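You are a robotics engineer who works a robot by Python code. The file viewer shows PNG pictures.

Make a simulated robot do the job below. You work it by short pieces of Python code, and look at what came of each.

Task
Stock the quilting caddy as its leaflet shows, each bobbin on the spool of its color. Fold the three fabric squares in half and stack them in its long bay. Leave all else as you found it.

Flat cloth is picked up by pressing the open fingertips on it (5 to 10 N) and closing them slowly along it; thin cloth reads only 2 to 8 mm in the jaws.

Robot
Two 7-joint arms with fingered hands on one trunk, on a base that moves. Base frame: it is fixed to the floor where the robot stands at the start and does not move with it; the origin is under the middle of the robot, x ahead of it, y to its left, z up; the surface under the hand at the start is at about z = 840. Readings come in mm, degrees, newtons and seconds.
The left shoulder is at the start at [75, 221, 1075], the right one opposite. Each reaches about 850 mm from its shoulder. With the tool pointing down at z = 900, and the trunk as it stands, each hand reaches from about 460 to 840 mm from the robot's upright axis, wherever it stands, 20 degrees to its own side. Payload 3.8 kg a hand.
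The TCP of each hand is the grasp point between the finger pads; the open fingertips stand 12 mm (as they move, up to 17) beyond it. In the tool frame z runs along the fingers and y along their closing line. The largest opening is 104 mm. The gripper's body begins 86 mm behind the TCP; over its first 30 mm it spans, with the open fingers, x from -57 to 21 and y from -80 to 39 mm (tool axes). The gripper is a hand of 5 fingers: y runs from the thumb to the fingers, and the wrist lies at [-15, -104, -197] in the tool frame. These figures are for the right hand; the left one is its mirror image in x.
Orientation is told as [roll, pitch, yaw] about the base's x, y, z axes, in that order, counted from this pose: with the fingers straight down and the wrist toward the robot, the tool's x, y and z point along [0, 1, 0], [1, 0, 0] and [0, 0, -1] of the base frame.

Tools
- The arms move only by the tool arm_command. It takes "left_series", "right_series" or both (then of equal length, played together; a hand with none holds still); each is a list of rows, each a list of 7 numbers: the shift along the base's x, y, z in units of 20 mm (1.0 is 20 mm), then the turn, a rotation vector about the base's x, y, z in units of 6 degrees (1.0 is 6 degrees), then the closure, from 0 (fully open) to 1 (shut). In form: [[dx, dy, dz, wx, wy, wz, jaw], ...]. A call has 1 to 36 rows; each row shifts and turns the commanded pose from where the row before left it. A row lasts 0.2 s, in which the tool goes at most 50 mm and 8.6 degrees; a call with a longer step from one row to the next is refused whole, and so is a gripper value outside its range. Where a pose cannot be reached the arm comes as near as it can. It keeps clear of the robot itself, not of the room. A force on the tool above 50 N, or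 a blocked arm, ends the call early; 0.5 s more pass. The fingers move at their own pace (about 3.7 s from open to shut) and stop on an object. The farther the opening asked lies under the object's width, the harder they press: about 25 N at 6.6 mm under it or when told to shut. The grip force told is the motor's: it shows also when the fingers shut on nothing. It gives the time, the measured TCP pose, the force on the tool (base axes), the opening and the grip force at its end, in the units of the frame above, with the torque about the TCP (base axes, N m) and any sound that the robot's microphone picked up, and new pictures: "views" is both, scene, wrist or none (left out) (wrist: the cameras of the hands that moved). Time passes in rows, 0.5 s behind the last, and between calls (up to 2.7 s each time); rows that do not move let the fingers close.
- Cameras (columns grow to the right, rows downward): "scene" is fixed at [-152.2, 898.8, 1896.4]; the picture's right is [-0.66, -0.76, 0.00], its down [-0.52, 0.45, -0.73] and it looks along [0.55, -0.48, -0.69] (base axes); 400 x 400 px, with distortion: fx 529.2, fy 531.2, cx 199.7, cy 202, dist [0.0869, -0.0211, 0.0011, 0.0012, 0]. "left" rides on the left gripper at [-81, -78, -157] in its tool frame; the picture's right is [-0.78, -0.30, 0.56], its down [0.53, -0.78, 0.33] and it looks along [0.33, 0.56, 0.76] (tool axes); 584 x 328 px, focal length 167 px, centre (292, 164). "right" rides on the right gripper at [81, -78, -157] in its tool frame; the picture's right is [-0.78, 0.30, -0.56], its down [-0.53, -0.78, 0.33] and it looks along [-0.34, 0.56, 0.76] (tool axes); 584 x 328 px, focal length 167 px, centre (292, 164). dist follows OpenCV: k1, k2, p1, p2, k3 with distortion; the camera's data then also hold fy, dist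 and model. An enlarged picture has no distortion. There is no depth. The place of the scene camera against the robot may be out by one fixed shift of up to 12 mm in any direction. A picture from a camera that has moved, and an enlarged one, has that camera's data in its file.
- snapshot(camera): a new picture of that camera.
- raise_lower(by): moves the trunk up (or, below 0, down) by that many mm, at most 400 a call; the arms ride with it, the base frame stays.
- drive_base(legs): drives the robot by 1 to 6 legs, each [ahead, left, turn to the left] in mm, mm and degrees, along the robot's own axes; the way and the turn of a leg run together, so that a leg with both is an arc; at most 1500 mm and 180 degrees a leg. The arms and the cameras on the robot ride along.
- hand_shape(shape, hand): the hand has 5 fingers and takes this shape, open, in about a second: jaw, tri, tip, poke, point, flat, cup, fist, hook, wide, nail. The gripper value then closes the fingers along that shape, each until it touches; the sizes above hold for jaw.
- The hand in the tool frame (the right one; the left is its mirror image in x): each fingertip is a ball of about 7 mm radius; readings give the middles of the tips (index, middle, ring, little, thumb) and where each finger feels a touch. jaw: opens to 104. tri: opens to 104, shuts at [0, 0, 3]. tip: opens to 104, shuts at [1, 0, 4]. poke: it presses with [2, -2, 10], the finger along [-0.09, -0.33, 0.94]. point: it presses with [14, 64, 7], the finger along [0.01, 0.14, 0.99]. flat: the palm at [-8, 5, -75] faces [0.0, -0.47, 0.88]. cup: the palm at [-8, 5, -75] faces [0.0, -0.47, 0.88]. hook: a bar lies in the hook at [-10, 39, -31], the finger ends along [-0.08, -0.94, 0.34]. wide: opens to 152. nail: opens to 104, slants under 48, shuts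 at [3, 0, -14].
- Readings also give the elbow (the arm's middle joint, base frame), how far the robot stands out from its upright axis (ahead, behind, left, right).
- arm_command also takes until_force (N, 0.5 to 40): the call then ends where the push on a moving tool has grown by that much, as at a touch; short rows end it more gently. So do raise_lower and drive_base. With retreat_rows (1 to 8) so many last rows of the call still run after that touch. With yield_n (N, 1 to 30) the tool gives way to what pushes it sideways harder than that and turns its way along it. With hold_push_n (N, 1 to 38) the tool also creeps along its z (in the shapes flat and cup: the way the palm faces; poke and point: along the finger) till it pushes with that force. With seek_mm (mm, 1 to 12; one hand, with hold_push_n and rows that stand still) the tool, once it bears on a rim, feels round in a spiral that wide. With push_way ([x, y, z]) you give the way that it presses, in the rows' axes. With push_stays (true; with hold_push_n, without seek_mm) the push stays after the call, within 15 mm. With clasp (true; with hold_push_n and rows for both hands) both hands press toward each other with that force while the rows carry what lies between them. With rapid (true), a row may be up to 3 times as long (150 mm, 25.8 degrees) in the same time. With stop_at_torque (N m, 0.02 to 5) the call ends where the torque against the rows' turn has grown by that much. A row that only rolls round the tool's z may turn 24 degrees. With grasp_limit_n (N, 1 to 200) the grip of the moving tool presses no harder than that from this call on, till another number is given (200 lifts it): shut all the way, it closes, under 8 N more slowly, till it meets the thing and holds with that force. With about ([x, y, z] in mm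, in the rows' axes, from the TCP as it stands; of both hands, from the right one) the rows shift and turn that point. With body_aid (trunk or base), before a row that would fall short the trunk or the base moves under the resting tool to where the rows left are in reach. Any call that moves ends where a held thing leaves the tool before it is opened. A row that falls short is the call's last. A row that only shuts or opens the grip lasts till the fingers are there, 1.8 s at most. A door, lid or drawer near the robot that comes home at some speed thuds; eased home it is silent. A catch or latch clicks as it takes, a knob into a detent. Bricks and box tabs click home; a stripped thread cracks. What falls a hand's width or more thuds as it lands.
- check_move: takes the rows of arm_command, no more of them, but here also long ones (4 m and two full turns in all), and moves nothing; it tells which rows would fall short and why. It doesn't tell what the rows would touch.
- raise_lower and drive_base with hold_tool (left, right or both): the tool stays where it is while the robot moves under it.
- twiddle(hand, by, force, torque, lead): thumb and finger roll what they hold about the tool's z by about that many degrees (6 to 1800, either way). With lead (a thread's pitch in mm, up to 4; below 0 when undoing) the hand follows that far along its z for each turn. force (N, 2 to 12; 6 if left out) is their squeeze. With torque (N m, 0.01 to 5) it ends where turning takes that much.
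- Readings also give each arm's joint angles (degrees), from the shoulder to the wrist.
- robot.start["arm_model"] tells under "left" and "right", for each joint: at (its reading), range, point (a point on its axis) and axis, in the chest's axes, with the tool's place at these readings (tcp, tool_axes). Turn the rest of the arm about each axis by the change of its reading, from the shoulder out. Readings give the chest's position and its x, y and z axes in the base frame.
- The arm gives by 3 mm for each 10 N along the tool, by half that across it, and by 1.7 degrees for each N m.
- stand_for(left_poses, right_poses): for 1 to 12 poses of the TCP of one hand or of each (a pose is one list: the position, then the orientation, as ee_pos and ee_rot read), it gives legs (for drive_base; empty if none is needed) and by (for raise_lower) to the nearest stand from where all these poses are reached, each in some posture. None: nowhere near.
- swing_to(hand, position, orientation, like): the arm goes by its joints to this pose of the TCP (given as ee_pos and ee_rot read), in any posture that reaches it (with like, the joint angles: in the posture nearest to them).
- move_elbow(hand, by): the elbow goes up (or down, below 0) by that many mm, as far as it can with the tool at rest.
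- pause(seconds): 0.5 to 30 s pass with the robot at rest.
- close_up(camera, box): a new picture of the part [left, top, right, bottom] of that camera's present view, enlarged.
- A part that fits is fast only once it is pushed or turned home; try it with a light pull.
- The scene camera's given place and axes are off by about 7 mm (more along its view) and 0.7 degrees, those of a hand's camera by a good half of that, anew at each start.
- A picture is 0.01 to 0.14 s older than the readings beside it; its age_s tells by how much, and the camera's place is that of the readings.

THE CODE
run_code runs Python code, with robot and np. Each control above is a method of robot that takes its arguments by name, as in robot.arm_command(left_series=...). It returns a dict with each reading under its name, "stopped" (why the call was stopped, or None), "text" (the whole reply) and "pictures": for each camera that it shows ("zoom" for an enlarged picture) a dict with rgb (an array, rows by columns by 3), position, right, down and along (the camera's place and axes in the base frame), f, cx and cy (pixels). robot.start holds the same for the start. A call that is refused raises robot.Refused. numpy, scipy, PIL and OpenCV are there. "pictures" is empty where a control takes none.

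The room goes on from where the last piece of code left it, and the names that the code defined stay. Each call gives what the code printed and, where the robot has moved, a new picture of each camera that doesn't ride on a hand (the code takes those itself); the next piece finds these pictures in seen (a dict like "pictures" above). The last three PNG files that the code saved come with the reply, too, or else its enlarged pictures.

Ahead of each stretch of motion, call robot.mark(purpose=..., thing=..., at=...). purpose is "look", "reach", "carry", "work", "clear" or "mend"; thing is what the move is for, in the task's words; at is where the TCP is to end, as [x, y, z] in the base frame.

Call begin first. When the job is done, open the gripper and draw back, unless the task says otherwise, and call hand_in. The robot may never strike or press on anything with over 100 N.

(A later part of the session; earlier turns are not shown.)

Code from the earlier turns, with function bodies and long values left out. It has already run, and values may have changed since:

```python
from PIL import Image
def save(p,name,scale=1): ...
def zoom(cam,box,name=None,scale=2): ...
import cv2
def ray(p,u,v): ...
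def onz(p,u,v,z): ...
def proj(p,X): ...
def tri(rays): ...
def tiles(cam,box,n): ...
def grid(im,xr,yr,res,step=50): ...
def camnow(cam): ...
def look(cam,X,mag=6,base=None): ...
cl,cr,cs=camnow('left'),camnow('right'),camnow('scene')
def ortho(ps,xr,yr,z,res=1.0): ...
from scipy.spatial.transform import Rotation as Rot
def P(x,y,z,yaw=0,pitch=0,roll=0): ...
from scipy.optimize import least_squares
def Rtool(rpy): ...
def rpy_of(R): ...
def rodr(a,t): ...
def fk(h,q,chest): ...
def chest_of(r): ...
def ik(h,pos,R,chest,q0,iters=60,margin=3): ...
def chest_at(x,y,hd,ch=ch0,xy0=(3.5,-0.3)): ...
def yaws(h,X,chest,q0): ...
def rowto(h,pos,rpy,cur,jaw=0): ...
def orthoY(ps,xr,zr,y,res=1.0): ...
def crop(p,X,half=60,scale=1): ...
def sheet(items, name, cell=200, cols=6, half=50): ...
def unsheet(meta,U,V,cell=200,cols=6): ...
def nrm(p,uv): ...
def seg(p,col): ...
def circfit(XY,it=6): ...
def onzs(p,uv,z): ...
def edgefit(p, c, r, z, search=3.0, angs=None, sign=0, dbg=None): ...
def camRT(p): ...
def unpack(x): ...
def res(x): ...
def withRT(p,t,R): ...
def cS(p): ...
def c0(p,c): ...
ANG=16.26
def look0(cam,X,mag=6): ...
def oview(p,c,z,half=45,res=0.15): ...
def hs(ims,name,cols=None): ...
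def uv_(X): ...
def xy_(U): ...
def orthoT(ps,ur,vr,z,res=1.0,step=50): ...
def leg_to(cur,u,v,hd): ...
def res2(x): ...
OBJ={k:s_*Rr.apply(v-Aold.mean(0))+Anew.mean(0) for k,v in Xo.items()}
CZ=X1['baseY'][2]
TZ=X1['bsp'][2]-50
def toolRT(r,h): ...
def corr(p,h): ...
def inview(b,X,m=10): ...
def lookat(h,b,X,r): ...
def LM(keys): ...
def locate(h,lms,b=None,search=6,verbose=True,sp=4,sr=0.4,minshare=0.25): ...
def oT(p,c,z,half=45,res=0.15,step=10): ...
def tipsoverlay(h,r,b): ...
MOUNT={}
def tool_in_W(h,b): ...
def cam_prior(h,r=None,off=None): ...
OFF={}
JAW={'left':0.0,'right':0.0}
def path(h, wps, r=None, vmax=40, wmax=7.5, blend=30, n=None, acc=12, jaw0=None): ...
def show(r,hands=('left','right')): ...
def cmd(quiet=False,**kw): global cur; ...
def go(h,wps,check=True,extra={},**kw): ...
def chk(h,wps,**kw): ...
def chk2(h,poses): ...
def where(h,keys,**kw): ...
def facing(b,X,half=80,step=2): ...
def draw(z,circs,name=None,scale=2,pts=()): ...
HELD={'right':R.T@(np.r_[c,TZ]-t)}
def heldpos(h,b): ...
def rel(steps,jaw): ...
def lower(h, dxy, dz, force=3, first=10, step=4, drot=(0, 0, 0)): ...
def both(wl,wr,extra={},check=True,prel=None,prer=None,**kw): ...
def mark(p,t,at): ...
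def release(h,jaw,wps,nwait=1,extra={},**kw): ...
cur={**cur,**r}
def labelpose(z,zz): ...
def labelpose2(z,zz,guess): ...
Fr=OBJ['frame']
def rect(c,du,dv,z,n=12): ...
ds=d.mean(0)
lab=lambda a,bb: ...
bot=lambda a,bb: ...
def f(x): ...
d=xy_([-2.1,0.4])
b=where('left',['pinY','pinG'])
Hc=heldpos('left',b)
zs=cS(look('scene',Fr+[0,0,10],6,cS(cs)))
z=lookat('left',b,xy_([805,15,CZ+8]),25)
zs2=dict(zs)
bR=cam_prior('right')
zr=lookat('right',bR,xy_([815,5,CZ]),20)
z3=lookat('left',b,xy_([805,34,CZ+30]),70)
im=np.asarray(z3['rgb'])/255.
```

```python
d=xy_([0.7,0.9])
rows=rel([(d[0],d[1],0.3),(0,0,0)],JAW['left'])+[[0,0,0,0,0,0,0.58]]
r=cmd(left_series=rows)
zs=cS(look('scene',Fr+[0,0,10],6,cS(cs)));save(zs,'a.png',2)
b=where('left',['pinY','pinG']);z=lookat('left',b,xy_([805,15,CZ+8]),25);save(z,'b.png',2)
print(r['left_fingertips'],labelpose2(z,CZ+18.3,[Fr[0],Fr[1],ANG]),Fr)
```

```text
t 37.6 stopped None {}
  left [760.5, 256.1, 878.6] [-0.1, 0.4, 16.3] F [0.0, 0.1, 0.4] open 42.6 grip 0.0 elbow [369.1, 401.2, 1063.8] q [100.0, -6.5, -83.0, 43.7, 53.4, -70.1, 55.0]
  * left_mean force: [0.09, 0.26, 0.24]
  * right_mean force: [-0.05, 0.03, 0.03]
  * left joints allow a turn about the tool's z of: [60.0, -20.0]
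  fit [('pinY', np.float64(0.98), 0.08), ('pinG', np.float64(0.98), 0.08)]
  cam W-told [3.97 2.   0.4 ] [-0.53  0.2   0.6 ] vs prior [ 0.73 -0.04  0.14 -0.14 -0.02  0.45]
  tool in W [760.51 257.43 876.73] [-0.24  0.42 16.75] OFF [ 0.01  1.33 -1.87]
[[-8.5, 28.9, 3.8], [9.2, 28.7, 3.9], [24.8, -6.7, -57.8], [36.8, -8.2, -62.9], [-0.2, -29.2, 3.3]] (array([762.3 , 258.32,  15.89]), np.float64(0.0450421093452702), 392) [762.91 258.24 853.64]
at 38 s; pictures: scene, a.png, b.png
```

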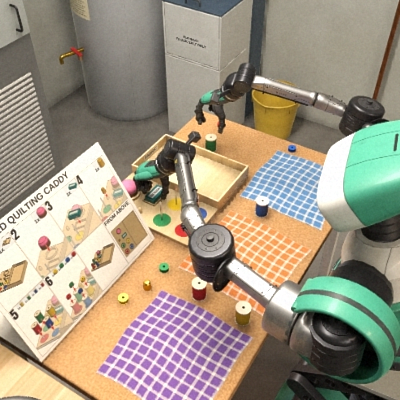

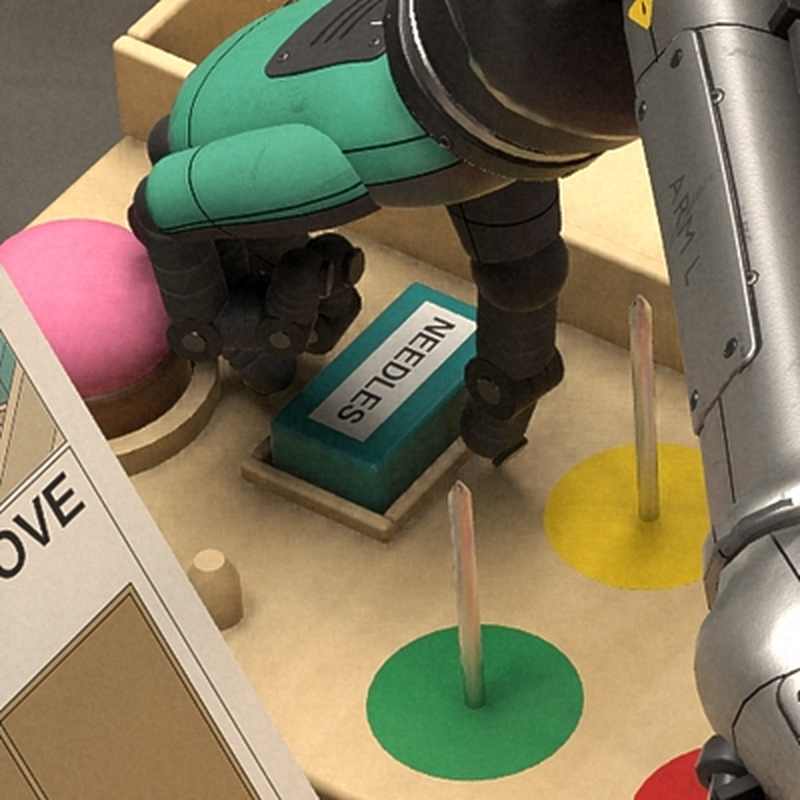

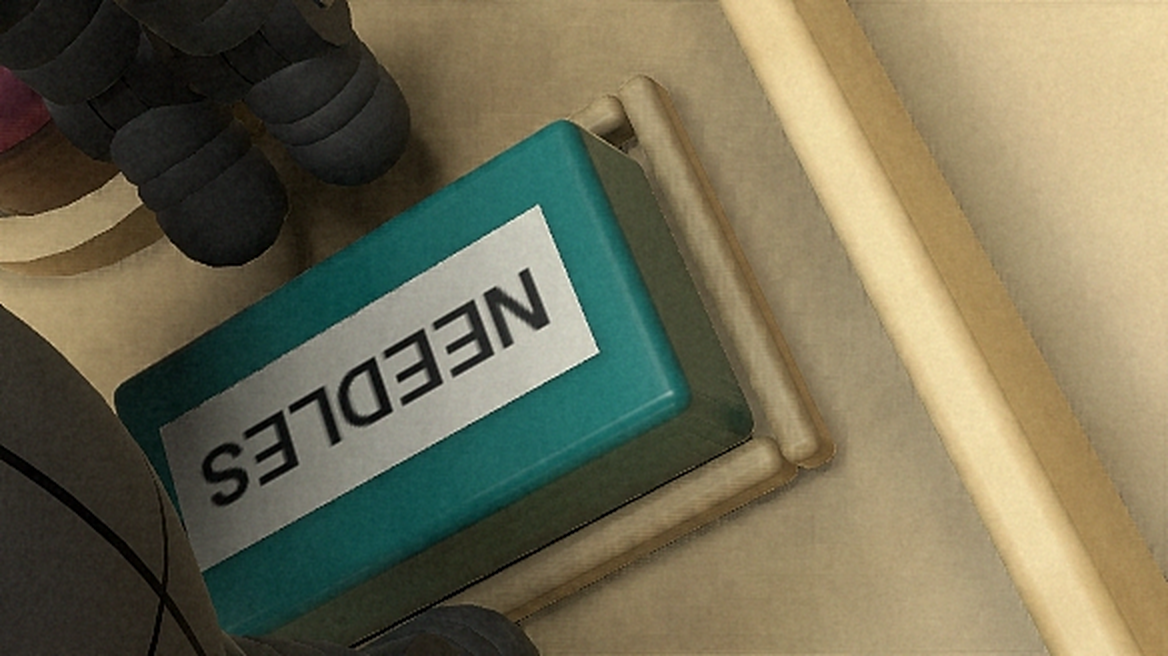

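```python
zs2=dict(zs);zs2['cx']=zs['cx']+ds[0];zs2['cy']=zs['cy']+ds[1]
X,e=tri([ray(zs2,268/2,371/2),ray(z,222/2,203/2)]);t,R=tool_in_W('left',b);print(R.T@(X-t),e)
z4=lookat('left',b,t+R@np.array([0,-29,0]),20);z4['rgb']=255*(np.asarray(z4['rgb'])/255.)**0.5;save(z4,'a.png',2)
z5=dict(zs2);z5['rgb']=255*(np.asarray(z5['rgb'])/255.)**0.5
tips=np.array(cur['left_fingertips'])@R.T+t
draw(z5,[],'b.png',3,pts=[(X,(255,0,0)) for X in tips]+[(X+R@np.array([2.3,2.3,4.3]),(0,255,0)) for X in tips]);
```

```text
[11.53 31.77  9.55] [0.7510866965503381, 0.7510866965501604]
at 38 s; pictures: a.png, b.png
```

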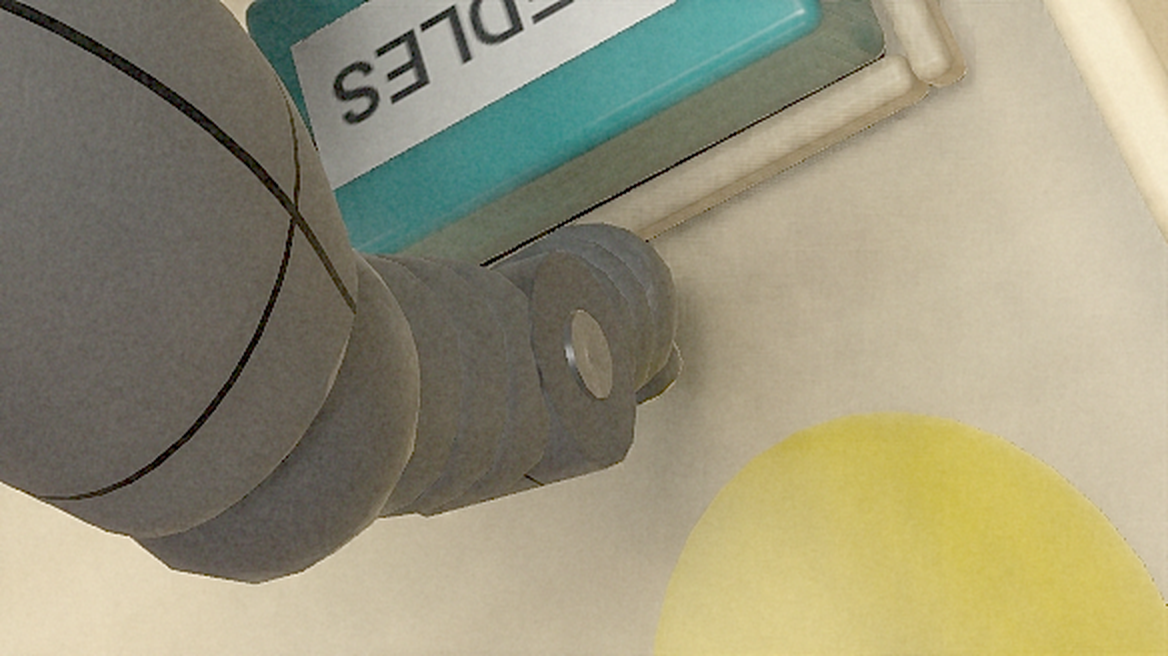

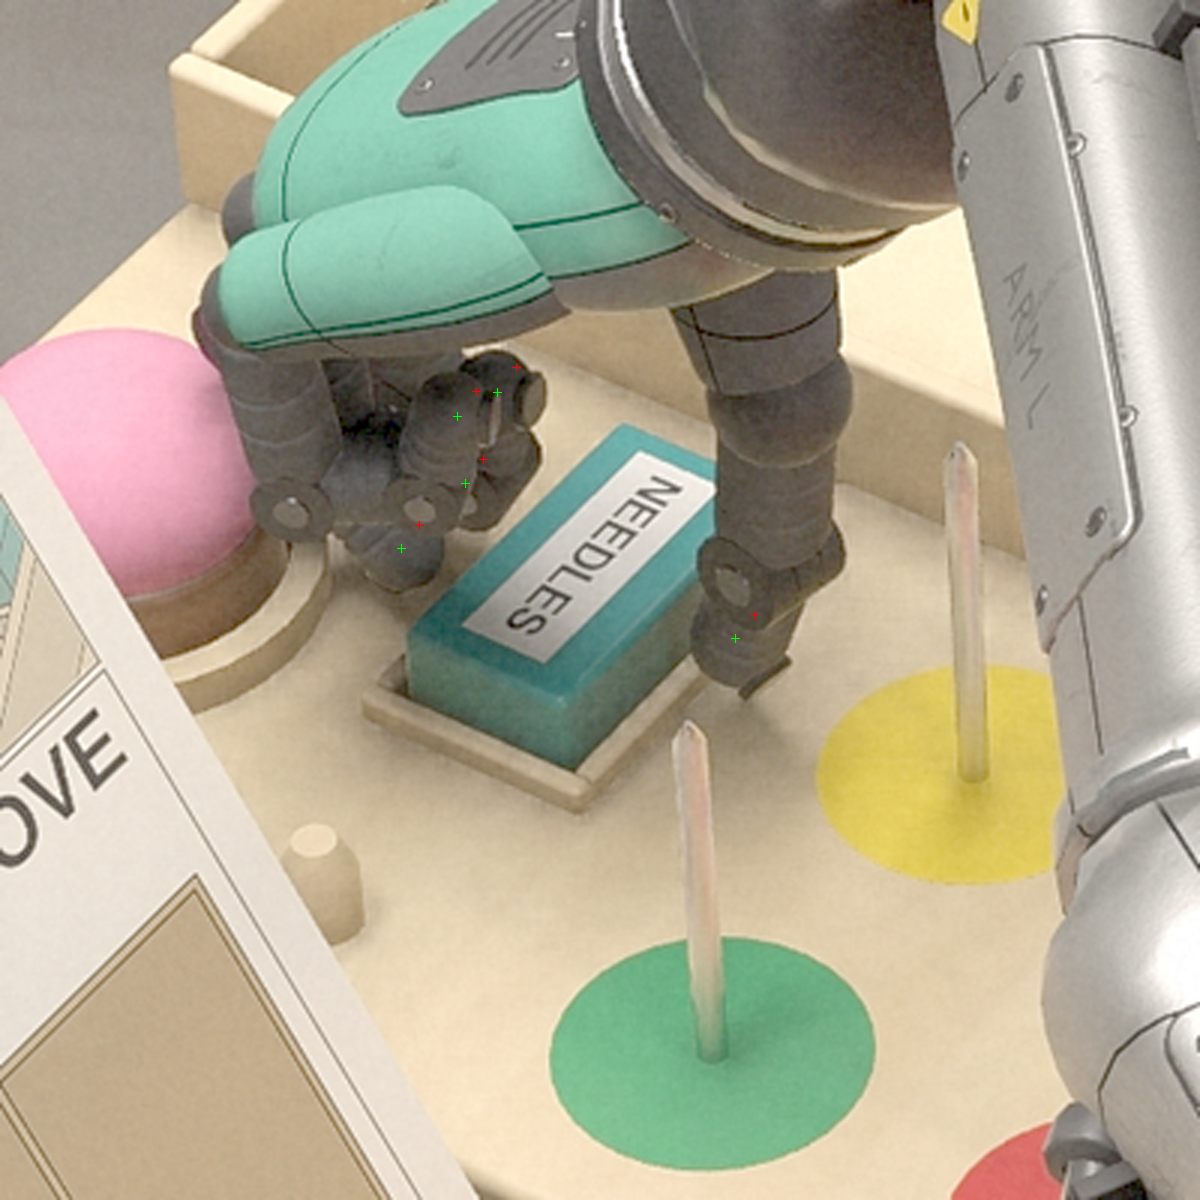

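```python
t,R=tool_in_W('left',b);tc,Rc=camRT(b)
t2=t+R@np.array([2.3,2.7,5.0]);R2=Rot.from_rotvec(np.radians([0.12,0,-0.35])).as_matrix()@R
MOUNT['left']=[R2.T@(tc-t2),R2.T@Rc];OFF['left']=t2-np.array(cur['left_ee_pos']);print(OFF,MOUNT['left'][0])
Th=OBJ['thim'];p0=np.array(cur['left_ee_pos'])
mark('reach','thimble',Th+[0,0,17])
T=Th-np.array([-0.5,3.5,-6.3])
r=go('left',[(p0+[0,0,85],None,0.58),(xy_([735,50,968]),[4,0,ANG],0.58),(xy_([665,170,965]),[12,0,ANG],0.58),(T+[0,0,95],[15,0,ANG],0.58),(T+[0,0,55],None,0.58)],blend=28)
b=where('left',['ybob','gbob','rsp','pinR','pinG']);z=lookat('left',b,Th+[0,0,12],25)
print(edgefit(z,Th,10,TZ,2,facing(b,Th,75))[:4],edgefit(z,Th,6,TZ+24,1.5)[:4],Th)
draw(z,[(Th,10,(0,255,0)),(Th+[0,0,24],6,(0,255,255))],'a.png');
```

```text
{'right': array([0.23, 6.07, 0.55]), 'left': array([ 1.91,  4.28, -6.89])} [ -84.09  -77.48 -164.19]
t 41.2 stopped None {}
  left [535.2, 461.3, 898.4] [15.1, -0.1, 16.2] F [0.2, -0.1, -0.1] open 42.9 grip 0.1 elbow [221.0, 639.0, 1082.1] q [104.3, 50.4, -88.7, 118.5, 52.3, -89.8, 63.1]
  * left joints allow a turn about the tool's z of: [210.0, -130.0]
  fit [('ybob', np.float64(1.0), 0.07), ('gbob', np.float64(1.0), 0.07), ('pinR', np.float64(0.99), 0.08), ('pinG', np.float64(0.78), 0.08)]
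  cam W-told [ 4.29 -0.65  0.32] [-0.4   0.27  0.56] vs prior [ 0.04 -1.01  1.23  0.06  0.22 -0.02]
  tool in W [536.66 464.69 892.72] [15.21  0.1  16.18] OFF [ 1.46  3.39 -5.68]
(array([534.98, 464.68]), np.float64(10.082977850363783), np.float64(0.06848067242307622), np.float64(1.0)) (array([534.9 , 464.37]), np.float64(5.936981869199267), np.float64(0.0464994129038976), np.float64(1.0)) [535.03 464.74 837.69]
at 41 s; pictures: scene, a.png
```

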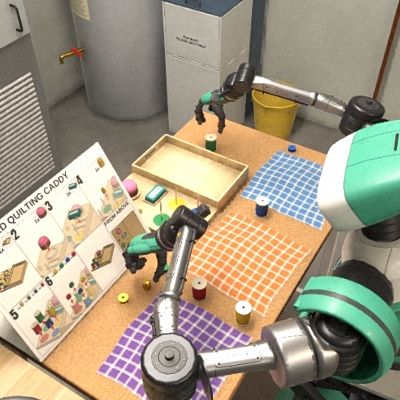

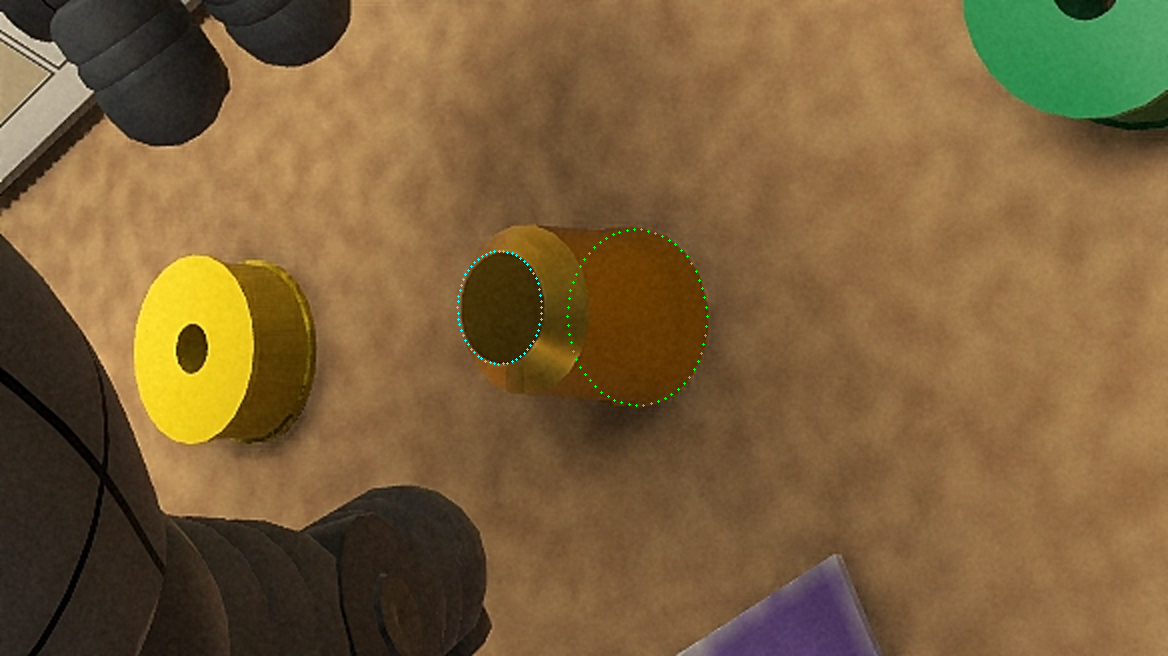

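```python
rpy=[15,0,ANG];T=Th+[0,0,13]-Rtool(rpy)@np.array([0,1,4])-OFF['left']
rows=path('left',[(T+[0,0,20],rpy,0.64),(T,None,0.64)],vmax=20,acc=8,blend=10)+[[0,0,0,0,0,0,1.0]]
r=cmd(left_series=rows,grasp_limit_n=8);print(r['left_fingertips'])
b=where('left',['ybob','gbob','rsp','pinR','pinG']);z=lookat('left',b,Th+[0,0,12],25)
try:
    cb=edgefit(z,Th,10,TZ,3,facing(b,Th,60))[:4];ct=edgefit(z,Th,6,TZ+24,2.5)[:4];print(cb,ct)
except Exception as e: print(e)
draw(z,[(Th,10,(0,255,0)),(Th+[0,0,24],6,(0,255,255))],'a.png');
```

```text
t 44.4 stopped None {}
  left [533.3, 459.6, 860.3] [15.0, -0.1, 16.2] F [0.4, -0.1, 0.4] open 11.4 grip 6.0 elbow [221.0, 639.0, 1066.1] q [100.3, 50.4, -90.9, 118.9, 47.4, -87.3, 65.6]
  * left_touch: [[-4.9, 6.9, 4.8], [5.4, 7.5, 3.3], -, -, [0.4, -8.5, 3.2]]
  * left joints allow a turn about the tool's z of: [220.0, -120.0]
[[-7.6, 10.7, 3.6], [8.2, 11.8, 4.5], [24.1, -7.6, -60.8], [35.7, -7.8, -66.1], [-0.4, -14.7, 3.0]]
  fit [('ybob', np.float64(0.62), 0.32), ('gbob', np.float64(1.0), 0.21), ('pinR', np.float64(0.62), 0.22)]
  cam W-told [ 2.07 -0.69 -1.26] [-0.12 -0.52  0.28] vs prior [-1.47  0.01 -1.68  0.35 -0.57 -0.32]
  tool in W [535.41 463.59 854.2 ] [15.18 -0.74 15.88] OFF [ 2.11  3.99 -6.1 ]
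(array([534.59, 464.1 ]), np.float64(9.599130337310509), np.float64(0.08771189290900715), np.float64(0.9333333333333333)) (array([534.89, 463.13]), np.float64(6.0520193692073345), np.float64(0.11332120769145693), np.float64(0.75))
at 44 s; pictures: scene, a.png
```

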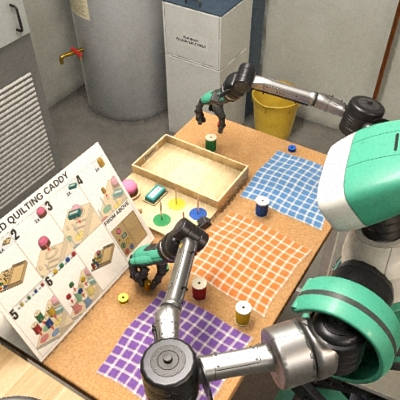

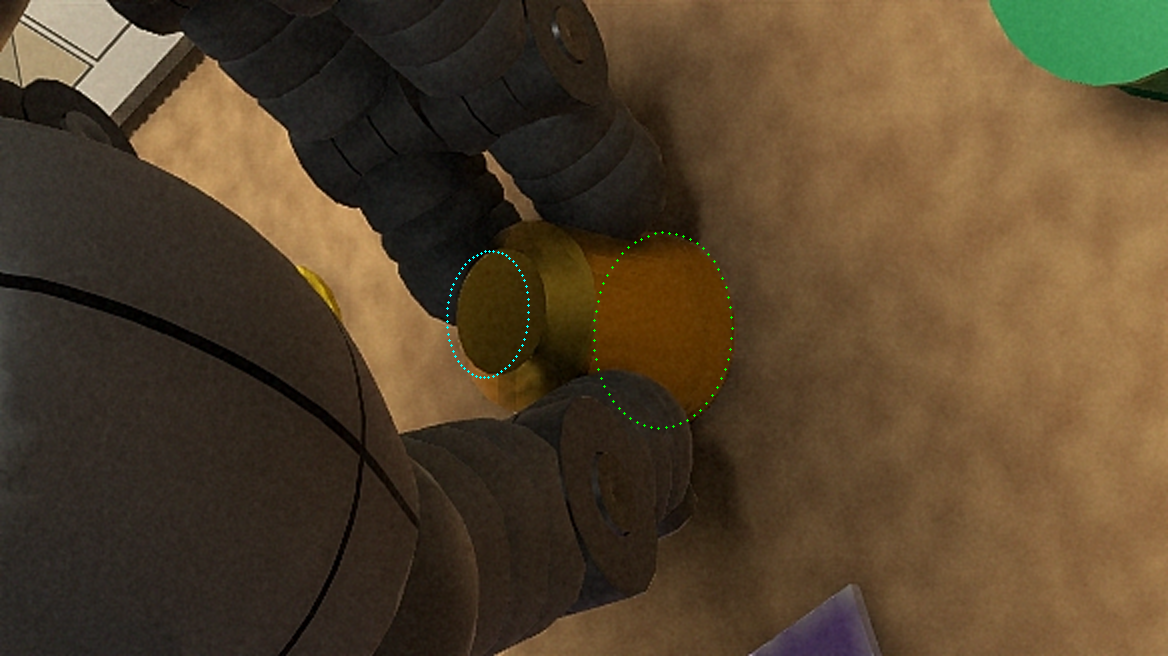

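```python
t,R=tool_in_W('left',b);HELD['left']=R.T@(np.array([534.6,464.3,TZ])-t);print(HELD)
Pg=OBJ['peg'];mark('carry','thimble',Pg+[0,0,17]);p0=np.array(cur['left_ee_pos'])
OFF['left']=np.array([2.0,4.0,-6.7])
T=Pg+[0,0,28]-Rtool(rpy)@HELD['left']-OFF['left']
r=go('left',[(p0+[-2,-3,80],None),(xy_([685,125,970])),(xy_([770,92,970]),None),(T+xy_([0,-3,55]),None),(T,None)],blend=25) if False else go('left',[(p0+[-2,-3,80],None),(xy_([685,125,970]),None),(xy_([770,92,970]),None),(T+xy_([0,-3,55]),None),(T,None)],blend=25)
b=where('left',['pinY','pinG','pinB','pinR']);Hc=heldpos('left',b);z=lookat('left',b,Hc,32)
cb=edgefit(z,Hc,10,Hc[2],2.5,facing(b,Hc,60))[:4];ct=edgefit(z,Hc,6,Hc[2]+24,2.5)[:4];print(Hc,cb,ct,Pg)
draw(z,[(Hc,10,(0,255,0)),(Hc+[0,0,24],6,(0,255,255)),(Pg,6.7,(255,0,0)),(Pg+[0,0,16],3.7,(255,0,0))],'a.png');
zs=cS(look('scene',Pg+[0,0,50],4,cS(cs)));save(zs,'b.png',2)
```

```text
{'right': array([ 0.22,  1.58, 19.69]), 'left': array([-3.45, -0.8 , 16.16])}
t 48.1 stopped None {}
  left [741.0, 324.8, 905.0] [14.9, -0.1, 16.3] F [0.3, -0.1, 0.2] open 11.1 grip 5.7 elbow [366.0, 427.0, 1084.9] q [104.4, -1.4, -87.6, 49.8, 52.0, -79.9, 49.4]
  * left_touch: [[-5.1, 8.3, 4.8], [6.0, 7.2, 3.2], -, -, [0.5, -8.8, 2.9]]
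  * left joints allow a turn about the tool's z of: [60.0, -30.0]
  fit [('pinY', np.float64(0.98), 0.08), ('pinG', np.float64(0.98), 0.09)]
  cam W-told [3.71 1.   0.1 ] [-0.62  0.07  0.59] vs prior [-0.75  0.93  0.69 -0.17  0.04 -0.02]
  tool in W [742.19 329.32 898.55] [14.75 -0.01 16.28] OFF [ 1.19  4.52 -6.45]
[741.21 329.85 882.04] (array([741.36, 330.15]), np.float64(9.599274293795045), np.float64(0.07297446455450135), np.float64(1.0)) (array([741.5 , 328.86]), np.float64(6.640817194403087), np.float64(0.09726791974955805), np.float64(0.7166666666666667)) [742.15 329.06 853.64]
at 48 s; pictures: scene, a.png, b.png
```

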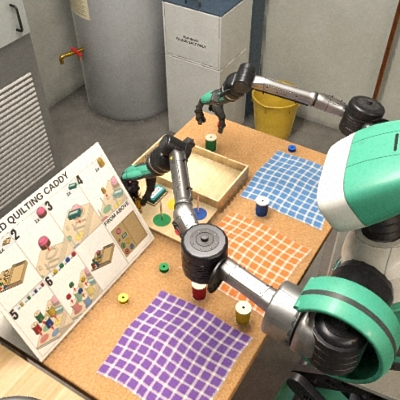

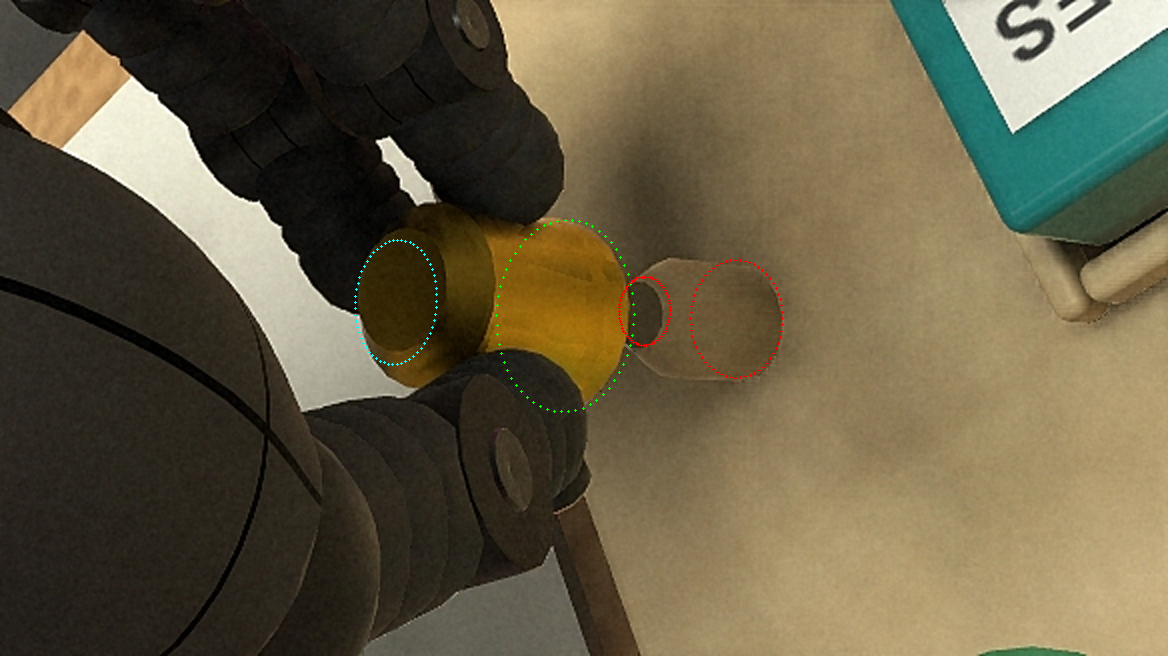

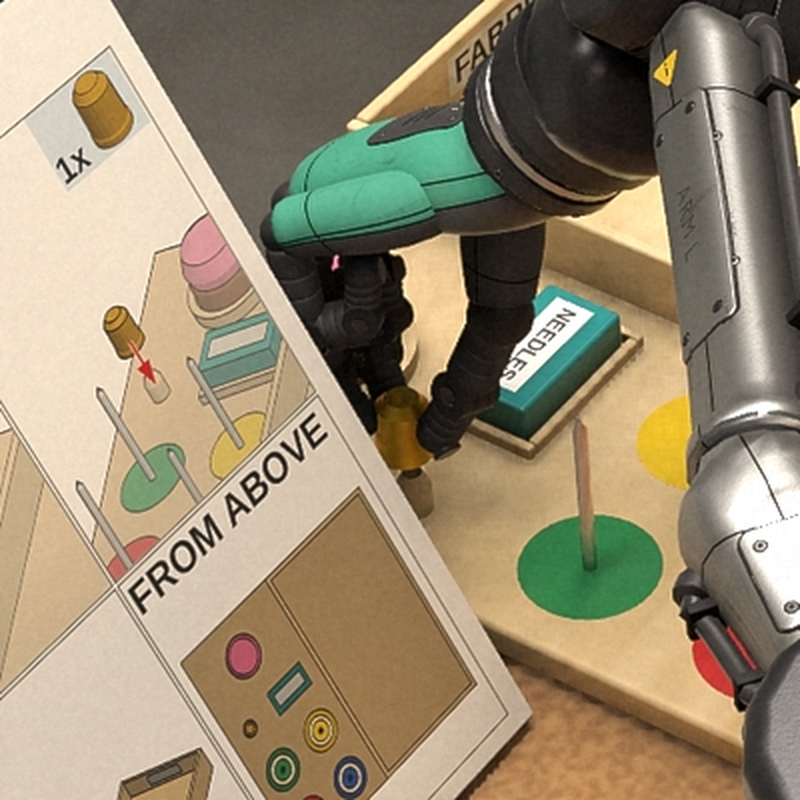

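```python
r=lower('left',(0.7,-0.6),30,force=3,first=8,step=3)
b=where('left',['pinY','pinG']);Hc=heldpos('left',b);print(Hc,CZ);z=lookat('left',b,Hc+[0,0,10],32)
draw(z,[(Pg,10,(255,0,0)),(Pg+[0,0,24],6,(255,0,0))],'a.png');
```

```text
t 50.6 stopped None {}
  left [741.0, 324.9, 876.3] [14.9, -0.1, 16.3] F [-0.2, -0.3, 2.9] open 11.1 grip 5.5 elbow [365.9, 427.0, 1074.0] q [102.8, -1.4, -90.7, 49.8, 52.2, -77.3, 51.5]
  * left_touch: [[-4.1, 7.7, 5.3], [6.4, 7.3, 3.1], -, -, [-0.1, -9.1, 3.0]]
  * left joints allow a turn about the tool's z of: [60.0, -30.0]
  fit [('pinY', np.float64(0.99), 0.08), ('pinG', np.float64(0.99), 0.1)]
  cam W-told [3.49 0.42 0.09] [-0.54  0.08  0.58] vs prior [ 0.24  0.03  0.32 -0.09 -0.01  0.01]
  tool in W [742.43 329.25 869.97] [14.81 -0.08 16.31] OFF [ 1.43  4.35 -6.33]
[741.46 329.81 853.46] 853.6406094514007
at 51 s; pictures: scene, a.png
```

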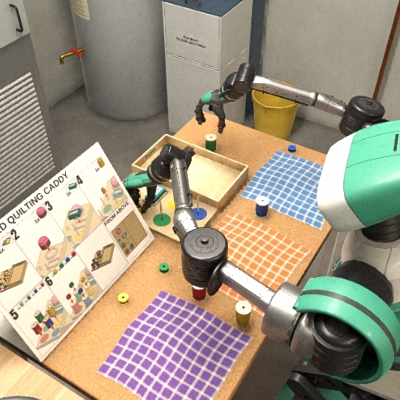

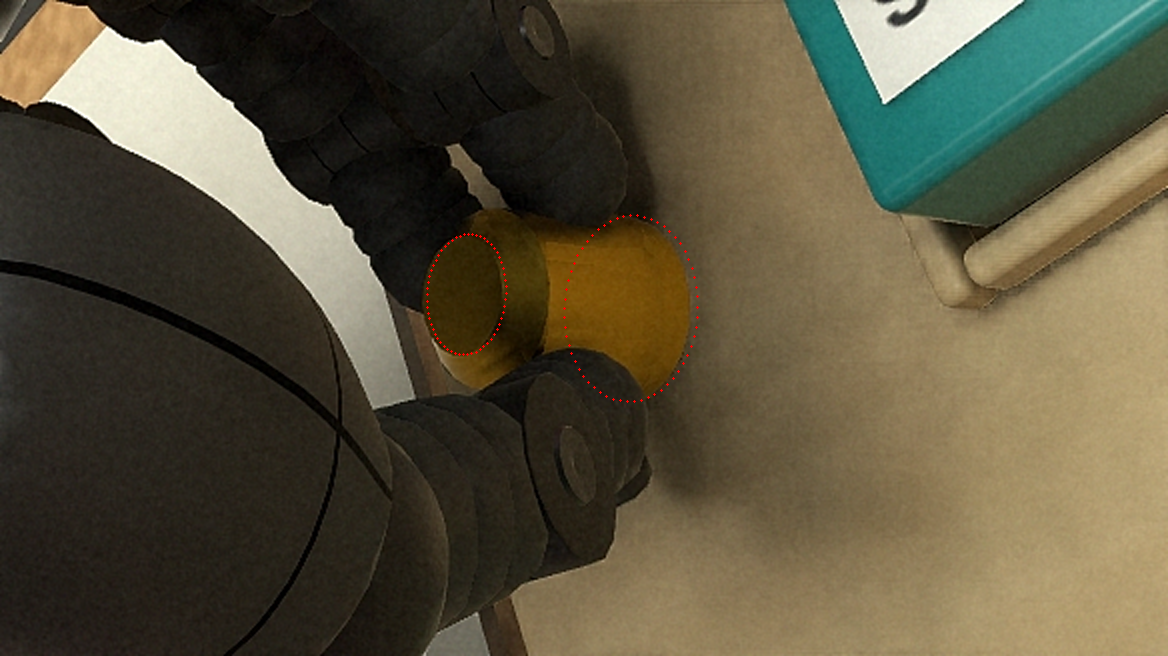

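```python
def tryposes(h,via,X,yaws,roll=0,pitch=0):
    for y in yaws:
        print(h,y,end=' ');chk2(h,via+[(X+[0,0,110],[roll,pitch,y]),(X+[0,0,45],[roll,pitch,y])])
vl=[(xy_([685,125,975]),[5,0,ANG])]
print('red');tryposes('left',vl,OBJ['rsp'],[16,-15,-40,-65])
print('yellow');tryposes('left',vl+[(xy_([560,300,975]),[0,0,-50])],OBJ['ysp'],[-60,-90,-120])
vr=[(xy_([620,-150,1000]),[0,0,10])]
print('blue');tryposes('right',vr,OBJ['bsp'],[16,-15,-40,40,70])
```

```text
red
left 16 every row is in reach
left -15 every row is in reach
left -40 every row is in reach
left -65 every row is in reach
yellow
left -60 left hand would fall short: row 3, 4 (row 3: joint 4 at its end (1 is at the shoulder); short by 33.0 mm and 2.0 degrees; the last pose is in reach with the trunk moved by 100.0 mm; with body_aid the robot looks for a place from which the rows are in reach)
left -90 every row is in reach
left -120 every row is in reach
blue
right 16 right hand would fall short: row 3 (row 3: joint 4 at its end (1 is at the shoulder); short by 55.0 mm and 0.0 degrees; the last pose is in reach with the trunk moved by 50.0 mm; with body_aid the robot looks for a place from which the rows are in reach)
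right -15 every row is in reach
right -40 every row is in reach
right 40 every row is in reach
right 70 right hand would fall short: row 2, 3 (row 2: joint 7 at its end (1 is at the shoulder); short by 31.0 mm and 15.0 degrees; another posture of the arm reaches the last pose; with body_aid the robot looks for a place from which the rows are in reach)
at 51 s; pictures: scene
```

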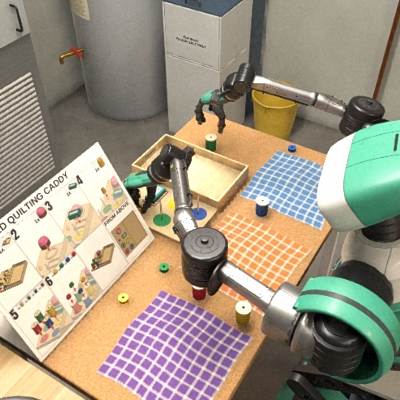

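```python
p0=np.array(cur['left_ee_pos']);Y=OBJ['ysp'];TY=Y+[0,0,95]-np.array([1,3,-6])
mark('clear','thimble',TY)
r=release('left',0.68,[(p0+xy_([0,-4,95]),None),(xy_([685,125,978]),[5,0,5],0.6),(xy_([520,270,975]),[0,0,-50],0.5),(TY+[0,0,25],[0,0,-88],0.42),(TY,[0,0,-90],0.42)],blend=30)
zs=cS(look('scene',Pg+[0,0,10],6,cS(cs)));save(zs,'b.png',2)
b=where('right',['gsp','rbob','bbob'])
def grasp(h,X,rpy,jaw,limit,yoff=0.5,above=20):
    T=np.array(X)-Rtool(rpy)@np.array([0,yoff,0])-OFF[h]
    rows=path(h,[(T+[0,0,above],rpy,jaw),(T,None,jaw)],vmax=20,acc=8,blend=8)+[[0,0,0,0,0,0,1.0]]
    t=robot.check_move(**{h+'_series':rows})['text']
    if not t.startswith('every row'): print('CHECK:',t);raise RuntimeError('not in reach')
    return cmd(**{h+'_series':rows},grasp_limit_n=limit)
G=OBJ['gsp'];mark('reach','green spool',G+[0,0,38])
r=grasp('right',G+[0,0,38],[-0.3,0,5],0.46,12,yoff=1.5,above=30)
b=where('right',['rbob','bbob']);z=lookat('right',b,G+[0,0,28],38)
print(edgefit(z,G,18,TZ+50,3)[:4],edgefit(z,G,3.25,TZ+50,2.5)[:4],edgefit(z,G,18,TZ,2.5,facing(b,G,70))[:4],G)
draw(z,[(G,18,(0,255,0)),(G+[0,0,50],18,(255,0,0))],'a.png');
```

```text
t 56.7 stopped None {}
  left [312.2, 353.8, 937.3] [-0.1, 0.0, -89.9] F [0.2, 0.2, 0.4] open 58.8 grip 0.1 elbow [91.0, 676.9, 1066.0] q [88.8, 76.7, -62.4, 140.3, 123.5, -73.6, -43.1]
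  * left joints allow a turn about the tool's z of: [170.0, -10.0]
  drop rbob 13.29 0.62
  fit [('gsp', np.float64(1.0), 0.06)]
  cam W-told [-2.24  3.42 -0.03] [0.14 0.12 0.57] vs prior [-0.14  0.09 -0.12  0.02 -0.05 -0.  ]
  tool in W [828.61 -17.98 933.97] [0.02 0.15 5.3 ] OFF [0.21 6.22 0.47]
t 60.4 stopped None {}
  right [827.4, -26.2, 874.8] [-0.5, 0.0, 4.8] F [0.3, -0.1, 0.2] open 24.3 grip 8.8 elbow [436.1, -208.0, 1051.9] q [93.8, 55.7, -76.7, 75.0, -116.4, 62.4, -146.5]
  * right_touch: [[7.4, 15.6, 3.9], [-6.6, 12.6, 3.9], -, -, [1.7, -17.0, 3.1]]
  * right joints allow a turn about the tool's z of: [90.0, -10.0]
Traceback (most recent call last):
  File "code46", line 15, in <module>
    b=where('right',['rbob','bbob']);z=lookat('right',b,G+[0,0,28],38)
  File "code23", line 3, in where
    b,told=locate(h,LM(keys),b=cam_prior(h),**kw)
           ~~~~~~^^^^^^^^^^^^^^^^^^^^^^^^^^^^^^^^
  File "code19", line 64, in locate
    s=least_squares(f,np.zeros(6),loss='soft_l1');t=t0+s.x[:3];R=Rot.from_rotvec(np.radians(s.x[3:])).as_matrix()@R0
  File "code19", line 63, in f
    return np.r_[np.concatenate(o)/0.5,x[:3]/sp,x[3:]/sr]
                 ~~~~~~~~~~~~~~^^^
ValueError: need at least one array to concatenate
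at 60 s; pictures: scene, b.png
```

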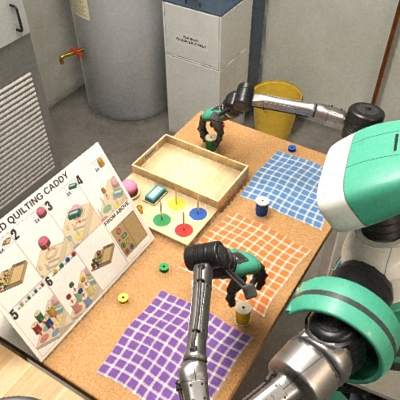

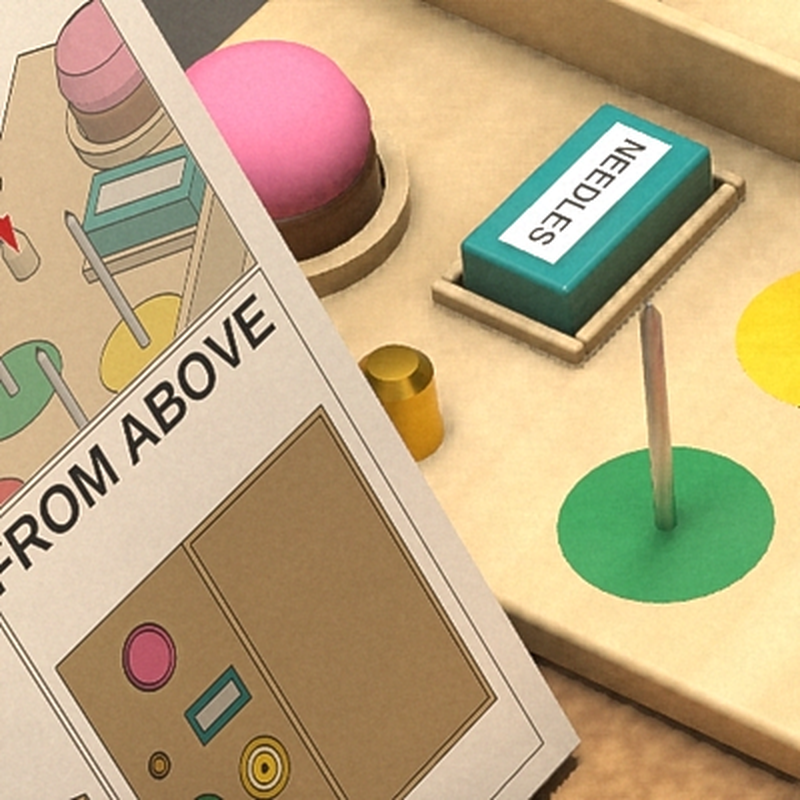

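```python
from scipy.ndimage import gaussian_filter1d
def basis(a):
    a=a/np.linalg.norm(a);e1=np.array([1.,0,0])-a[0]*a;e1/=np.linalg.norm(e1);return a,e1,np.cross(a,e1)
def edgerays(z,c,ax,r,angs,sr,thr=1.0,outer=False):
    img=np.asarray(z['rgb']).astype(np.float32);H,W=img.shape[:2];ax,e1,e2=basis(ax);a=np.radians(angs)
    rr=np.linspace(r-sr,r+sr,61);D=np.outer(np.cos(a),e1)+np.outer(np.sin(a),e2)
    Pp=c+D[:,None,:]*rr[None,:,None];uv=(proj(z,Pp)-0.5).astype(np.float32)
    ok=((uv[...,0]>1)&(uv[...,0]<W-2)&(uv[...,1]>1)&(uv[...,1]<H-2)).all(1)
    pr_=cv2.remap(img,uv[...,0],uv[...,1],cv2.INTER_LINEAR)
    g=np.linalg.norm(gaussian_filter1d(pr_,0.12/(rr[1]-rr[0]),axis=1,order=1),axis=2)/(rr[1]-rr[0])
    k=g.argmax(1);ok&=(k>1)&(k<59)&(g.max(1)>thr*30)
    d=Pp[np.arange(len(a)),k][ok]-z['position'];return d/np.linalg.norm(d,axis=1)[:,None]
def fitcyl(z,c0_,circles,ax0=(0,0,1),sp=2.5,st=4.0,name=None,srs=(2.5,1.2,0.6)):
    # c0_: centre of the underside; circles: (height, radius, angles or None)
    o=np.array(z['position']);ax0=np.array(ax0,float);x=np.zeros(5)
    def pose(x): return c0_+x[:3],Rot.from_rotvec(np.radians([x[3],x[4],0])).apply(ax0)
    for sr in srs:
        c,ax=pose(x);E=[(h,r,edgerays(z,c+ax*h,ax,r,np.arange(0,360,3) if an is None else an,min(sr,r*0.7))) for h,r,an in circles]
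        def f(x,split=False):
            c,ax=pose(x);out=[]
            for h,r,d in E:
                cc=c+ax*h;Q=o+d*(((cc-o)@ax)/(d@ax))[:,None];out.append(np.linalg.norm(Q-cc,axis=1)-r)
            if split:return out
            return np.r_[np.concatenate(out)/0.2,x[:3]/sp*2,x[3:]/st*2]
        x=least_squares(f,x,loss='cauchy').x
    c,ax=pose(x);rs=f(x,True)
    print('  cyl bottom',c,'tilt xy',np.degrees(ax[:2]),'inliers',[(int((np.abs(q)<0.25).sum()),len(q),round(float(np.median(q)),2) if len(q) else None) for q in rs])
    if name:
        im=cv2.resize(np.asarray(z['rgb']).astype(np.uint8),None,fx=2,fy=2,interpolation=cv2.INTER_CUBIC);_,e1,e2=basis(ax)
        for h,r,an in circles:
            a=np.radians(np.arange(0,360,8))
            for q in proj(z,c+ax*h+r*(np.outer(np.cos(a),e1)+np.outer(np.sin(a),e2)))*2-0.5: cv2.circle(im,(int(round(q[0])),int(round(q[1]))),1,(255,0,255),-1)
        Image.fromarray(im).save(name)
    return c,ax
AX={}
def spool_in_hand(h,b,guess,name='a.png',ax0=(0,0,1)):
    z=lookat(h,b,guess+[0,0,27],40)
    c,ax=fitcyl(z,np.array(guess,float),[(50,18,None),(50,3.25,None),(0,18,facing(b,guess,70))],ax0=ax0,name=name)
    t,R=tool_in_W(h,b);HELD[h]=R.T@(c-t);AX[h]=R.T@ax;print('  in tool',HELD[h],np.degrees(AX[h][:2]));return c,ax
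b=cam_prior('right');c,ax=spool_in_hand('right',b,G);print(G)
```

```text
cyl bottom [831.73 -22.33 834.92] tilt xy [-1.58  2.36] inliers [(69, 115, 0.03), (120, 120, 0.07), (67, 70, -0.02)]
  in tool [-2.34  3.91 40.37] [ 1.99 -1.37]
[828.81 -19.26 837.69]
at 60 s; pictures: a.png
```

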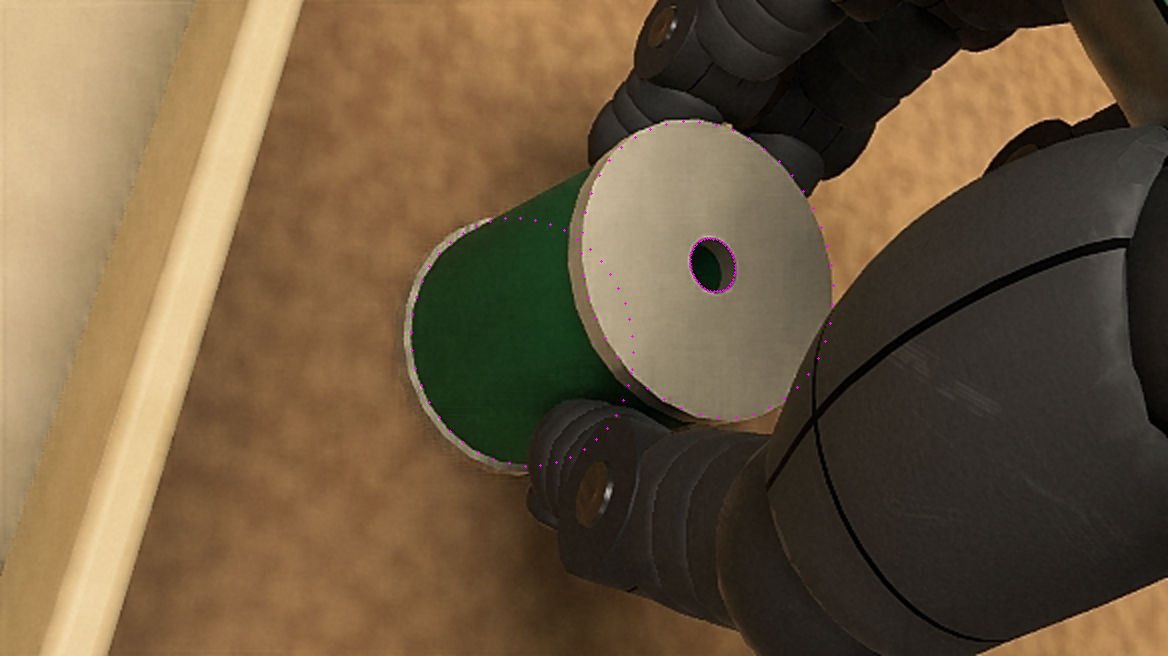

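```python
bl=where('left',['ysp','rsp','gbob','pinR','pinB','bsp'])
Y=OBJ['ysp'];z=lookat('left',bl,Y+[0,0,25],38);save(z,'a.png',2)
def cylview(z,X,ang0,name=None):
    # unrolled radial/height view is awkward; show ortho at the foot instead
    return oview(z,X,X[2],24,0.08)
z2=lookat('right',b,G+[0,0,25],38)
hs([cylview(z,Y,0),cylview(z2,G,0)],'b.png')
for zz,X,bb in((z,Y,bl),(z2,G,b)):
    print(edgefit(zz,X,18,TZ+50,2.5)[:4]);print(edgefit(zz,X,3.25,TZ+50,2)[:4])
    for hh in (2,2.5,3): print(hh,edgefit(zz,X,17,TZ+hh,1.5,facing(bb,X,70))[:4])
```

```text
fit [('ysp', np.float64(0.95), 0.12), ('rsp', np.float64(1.0), 0.08), ('gbob', np.float64(0.95), 0.12), ('pinR', np.float64(0.57), 1.0), ('pinB', np.float64(0.55), 0.97), ('bsp', np.float64(0.94), 0.15)]
  cam W-told [1.34 2.37 1.84] [-0.49  0.27  0.59] vs prior [ 2.14 -1.82  1.14 -0.65 -0.1   0.07]
  tool in W [316.86 354.86 933.94] [ -0.    -0.65 -89.83] OFF [ 3.96  0.76 -4.16]
(array([313.82, 356.99]), np.float64(17.92113332897582), np.float64(0.06828319377604633), np.float64(0.925))
(array([313.84, 356.99]), np.float64(3.2986835667486614), np.float64(0.030644021030163275), np.float64(1.0))
2 (array([314.2 , 356.71]), np.float64(16.92843927152841), np.float64(0.06992317634488275), np.float64(0.9857142857142858))
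2.5 (array([314.04, 356.87]), np.float64(16.881259475521578), np.float64(0.07137458695225848), np.float64(0.9857142857142858))
3 (array([313.89, 357.02]), np.float64(16.860107980263635), np.float64(0.06977009273591345), np.float64(0.9857142857142858))
(array([828.61, -18.86]), np.float64(18.027034408112417), np.float64(0.09032940411119586), np.float64(0.8666666666666667))
(array([828.64, -18.91]), np.float64(3.317968916293025), np.float64(0.033389855904735886), np.float64(1.0))
2 (array([828.76, -19.81]), np.float64(16.98285049450234), np.float64(0.05769445558547666), np.float64(1.0))
2.5 (array([828.53, -19.61]), np.float64(16.933190059576386), np.float64(0.05462516140801969), np.float64(1.0))
3 (array([828.29, -19.42]), np.float64(16.88719204392126), np.float64(0.05461950044995016), np.float64(1.0))
at 60 s; pictures: a.png, b.png
```

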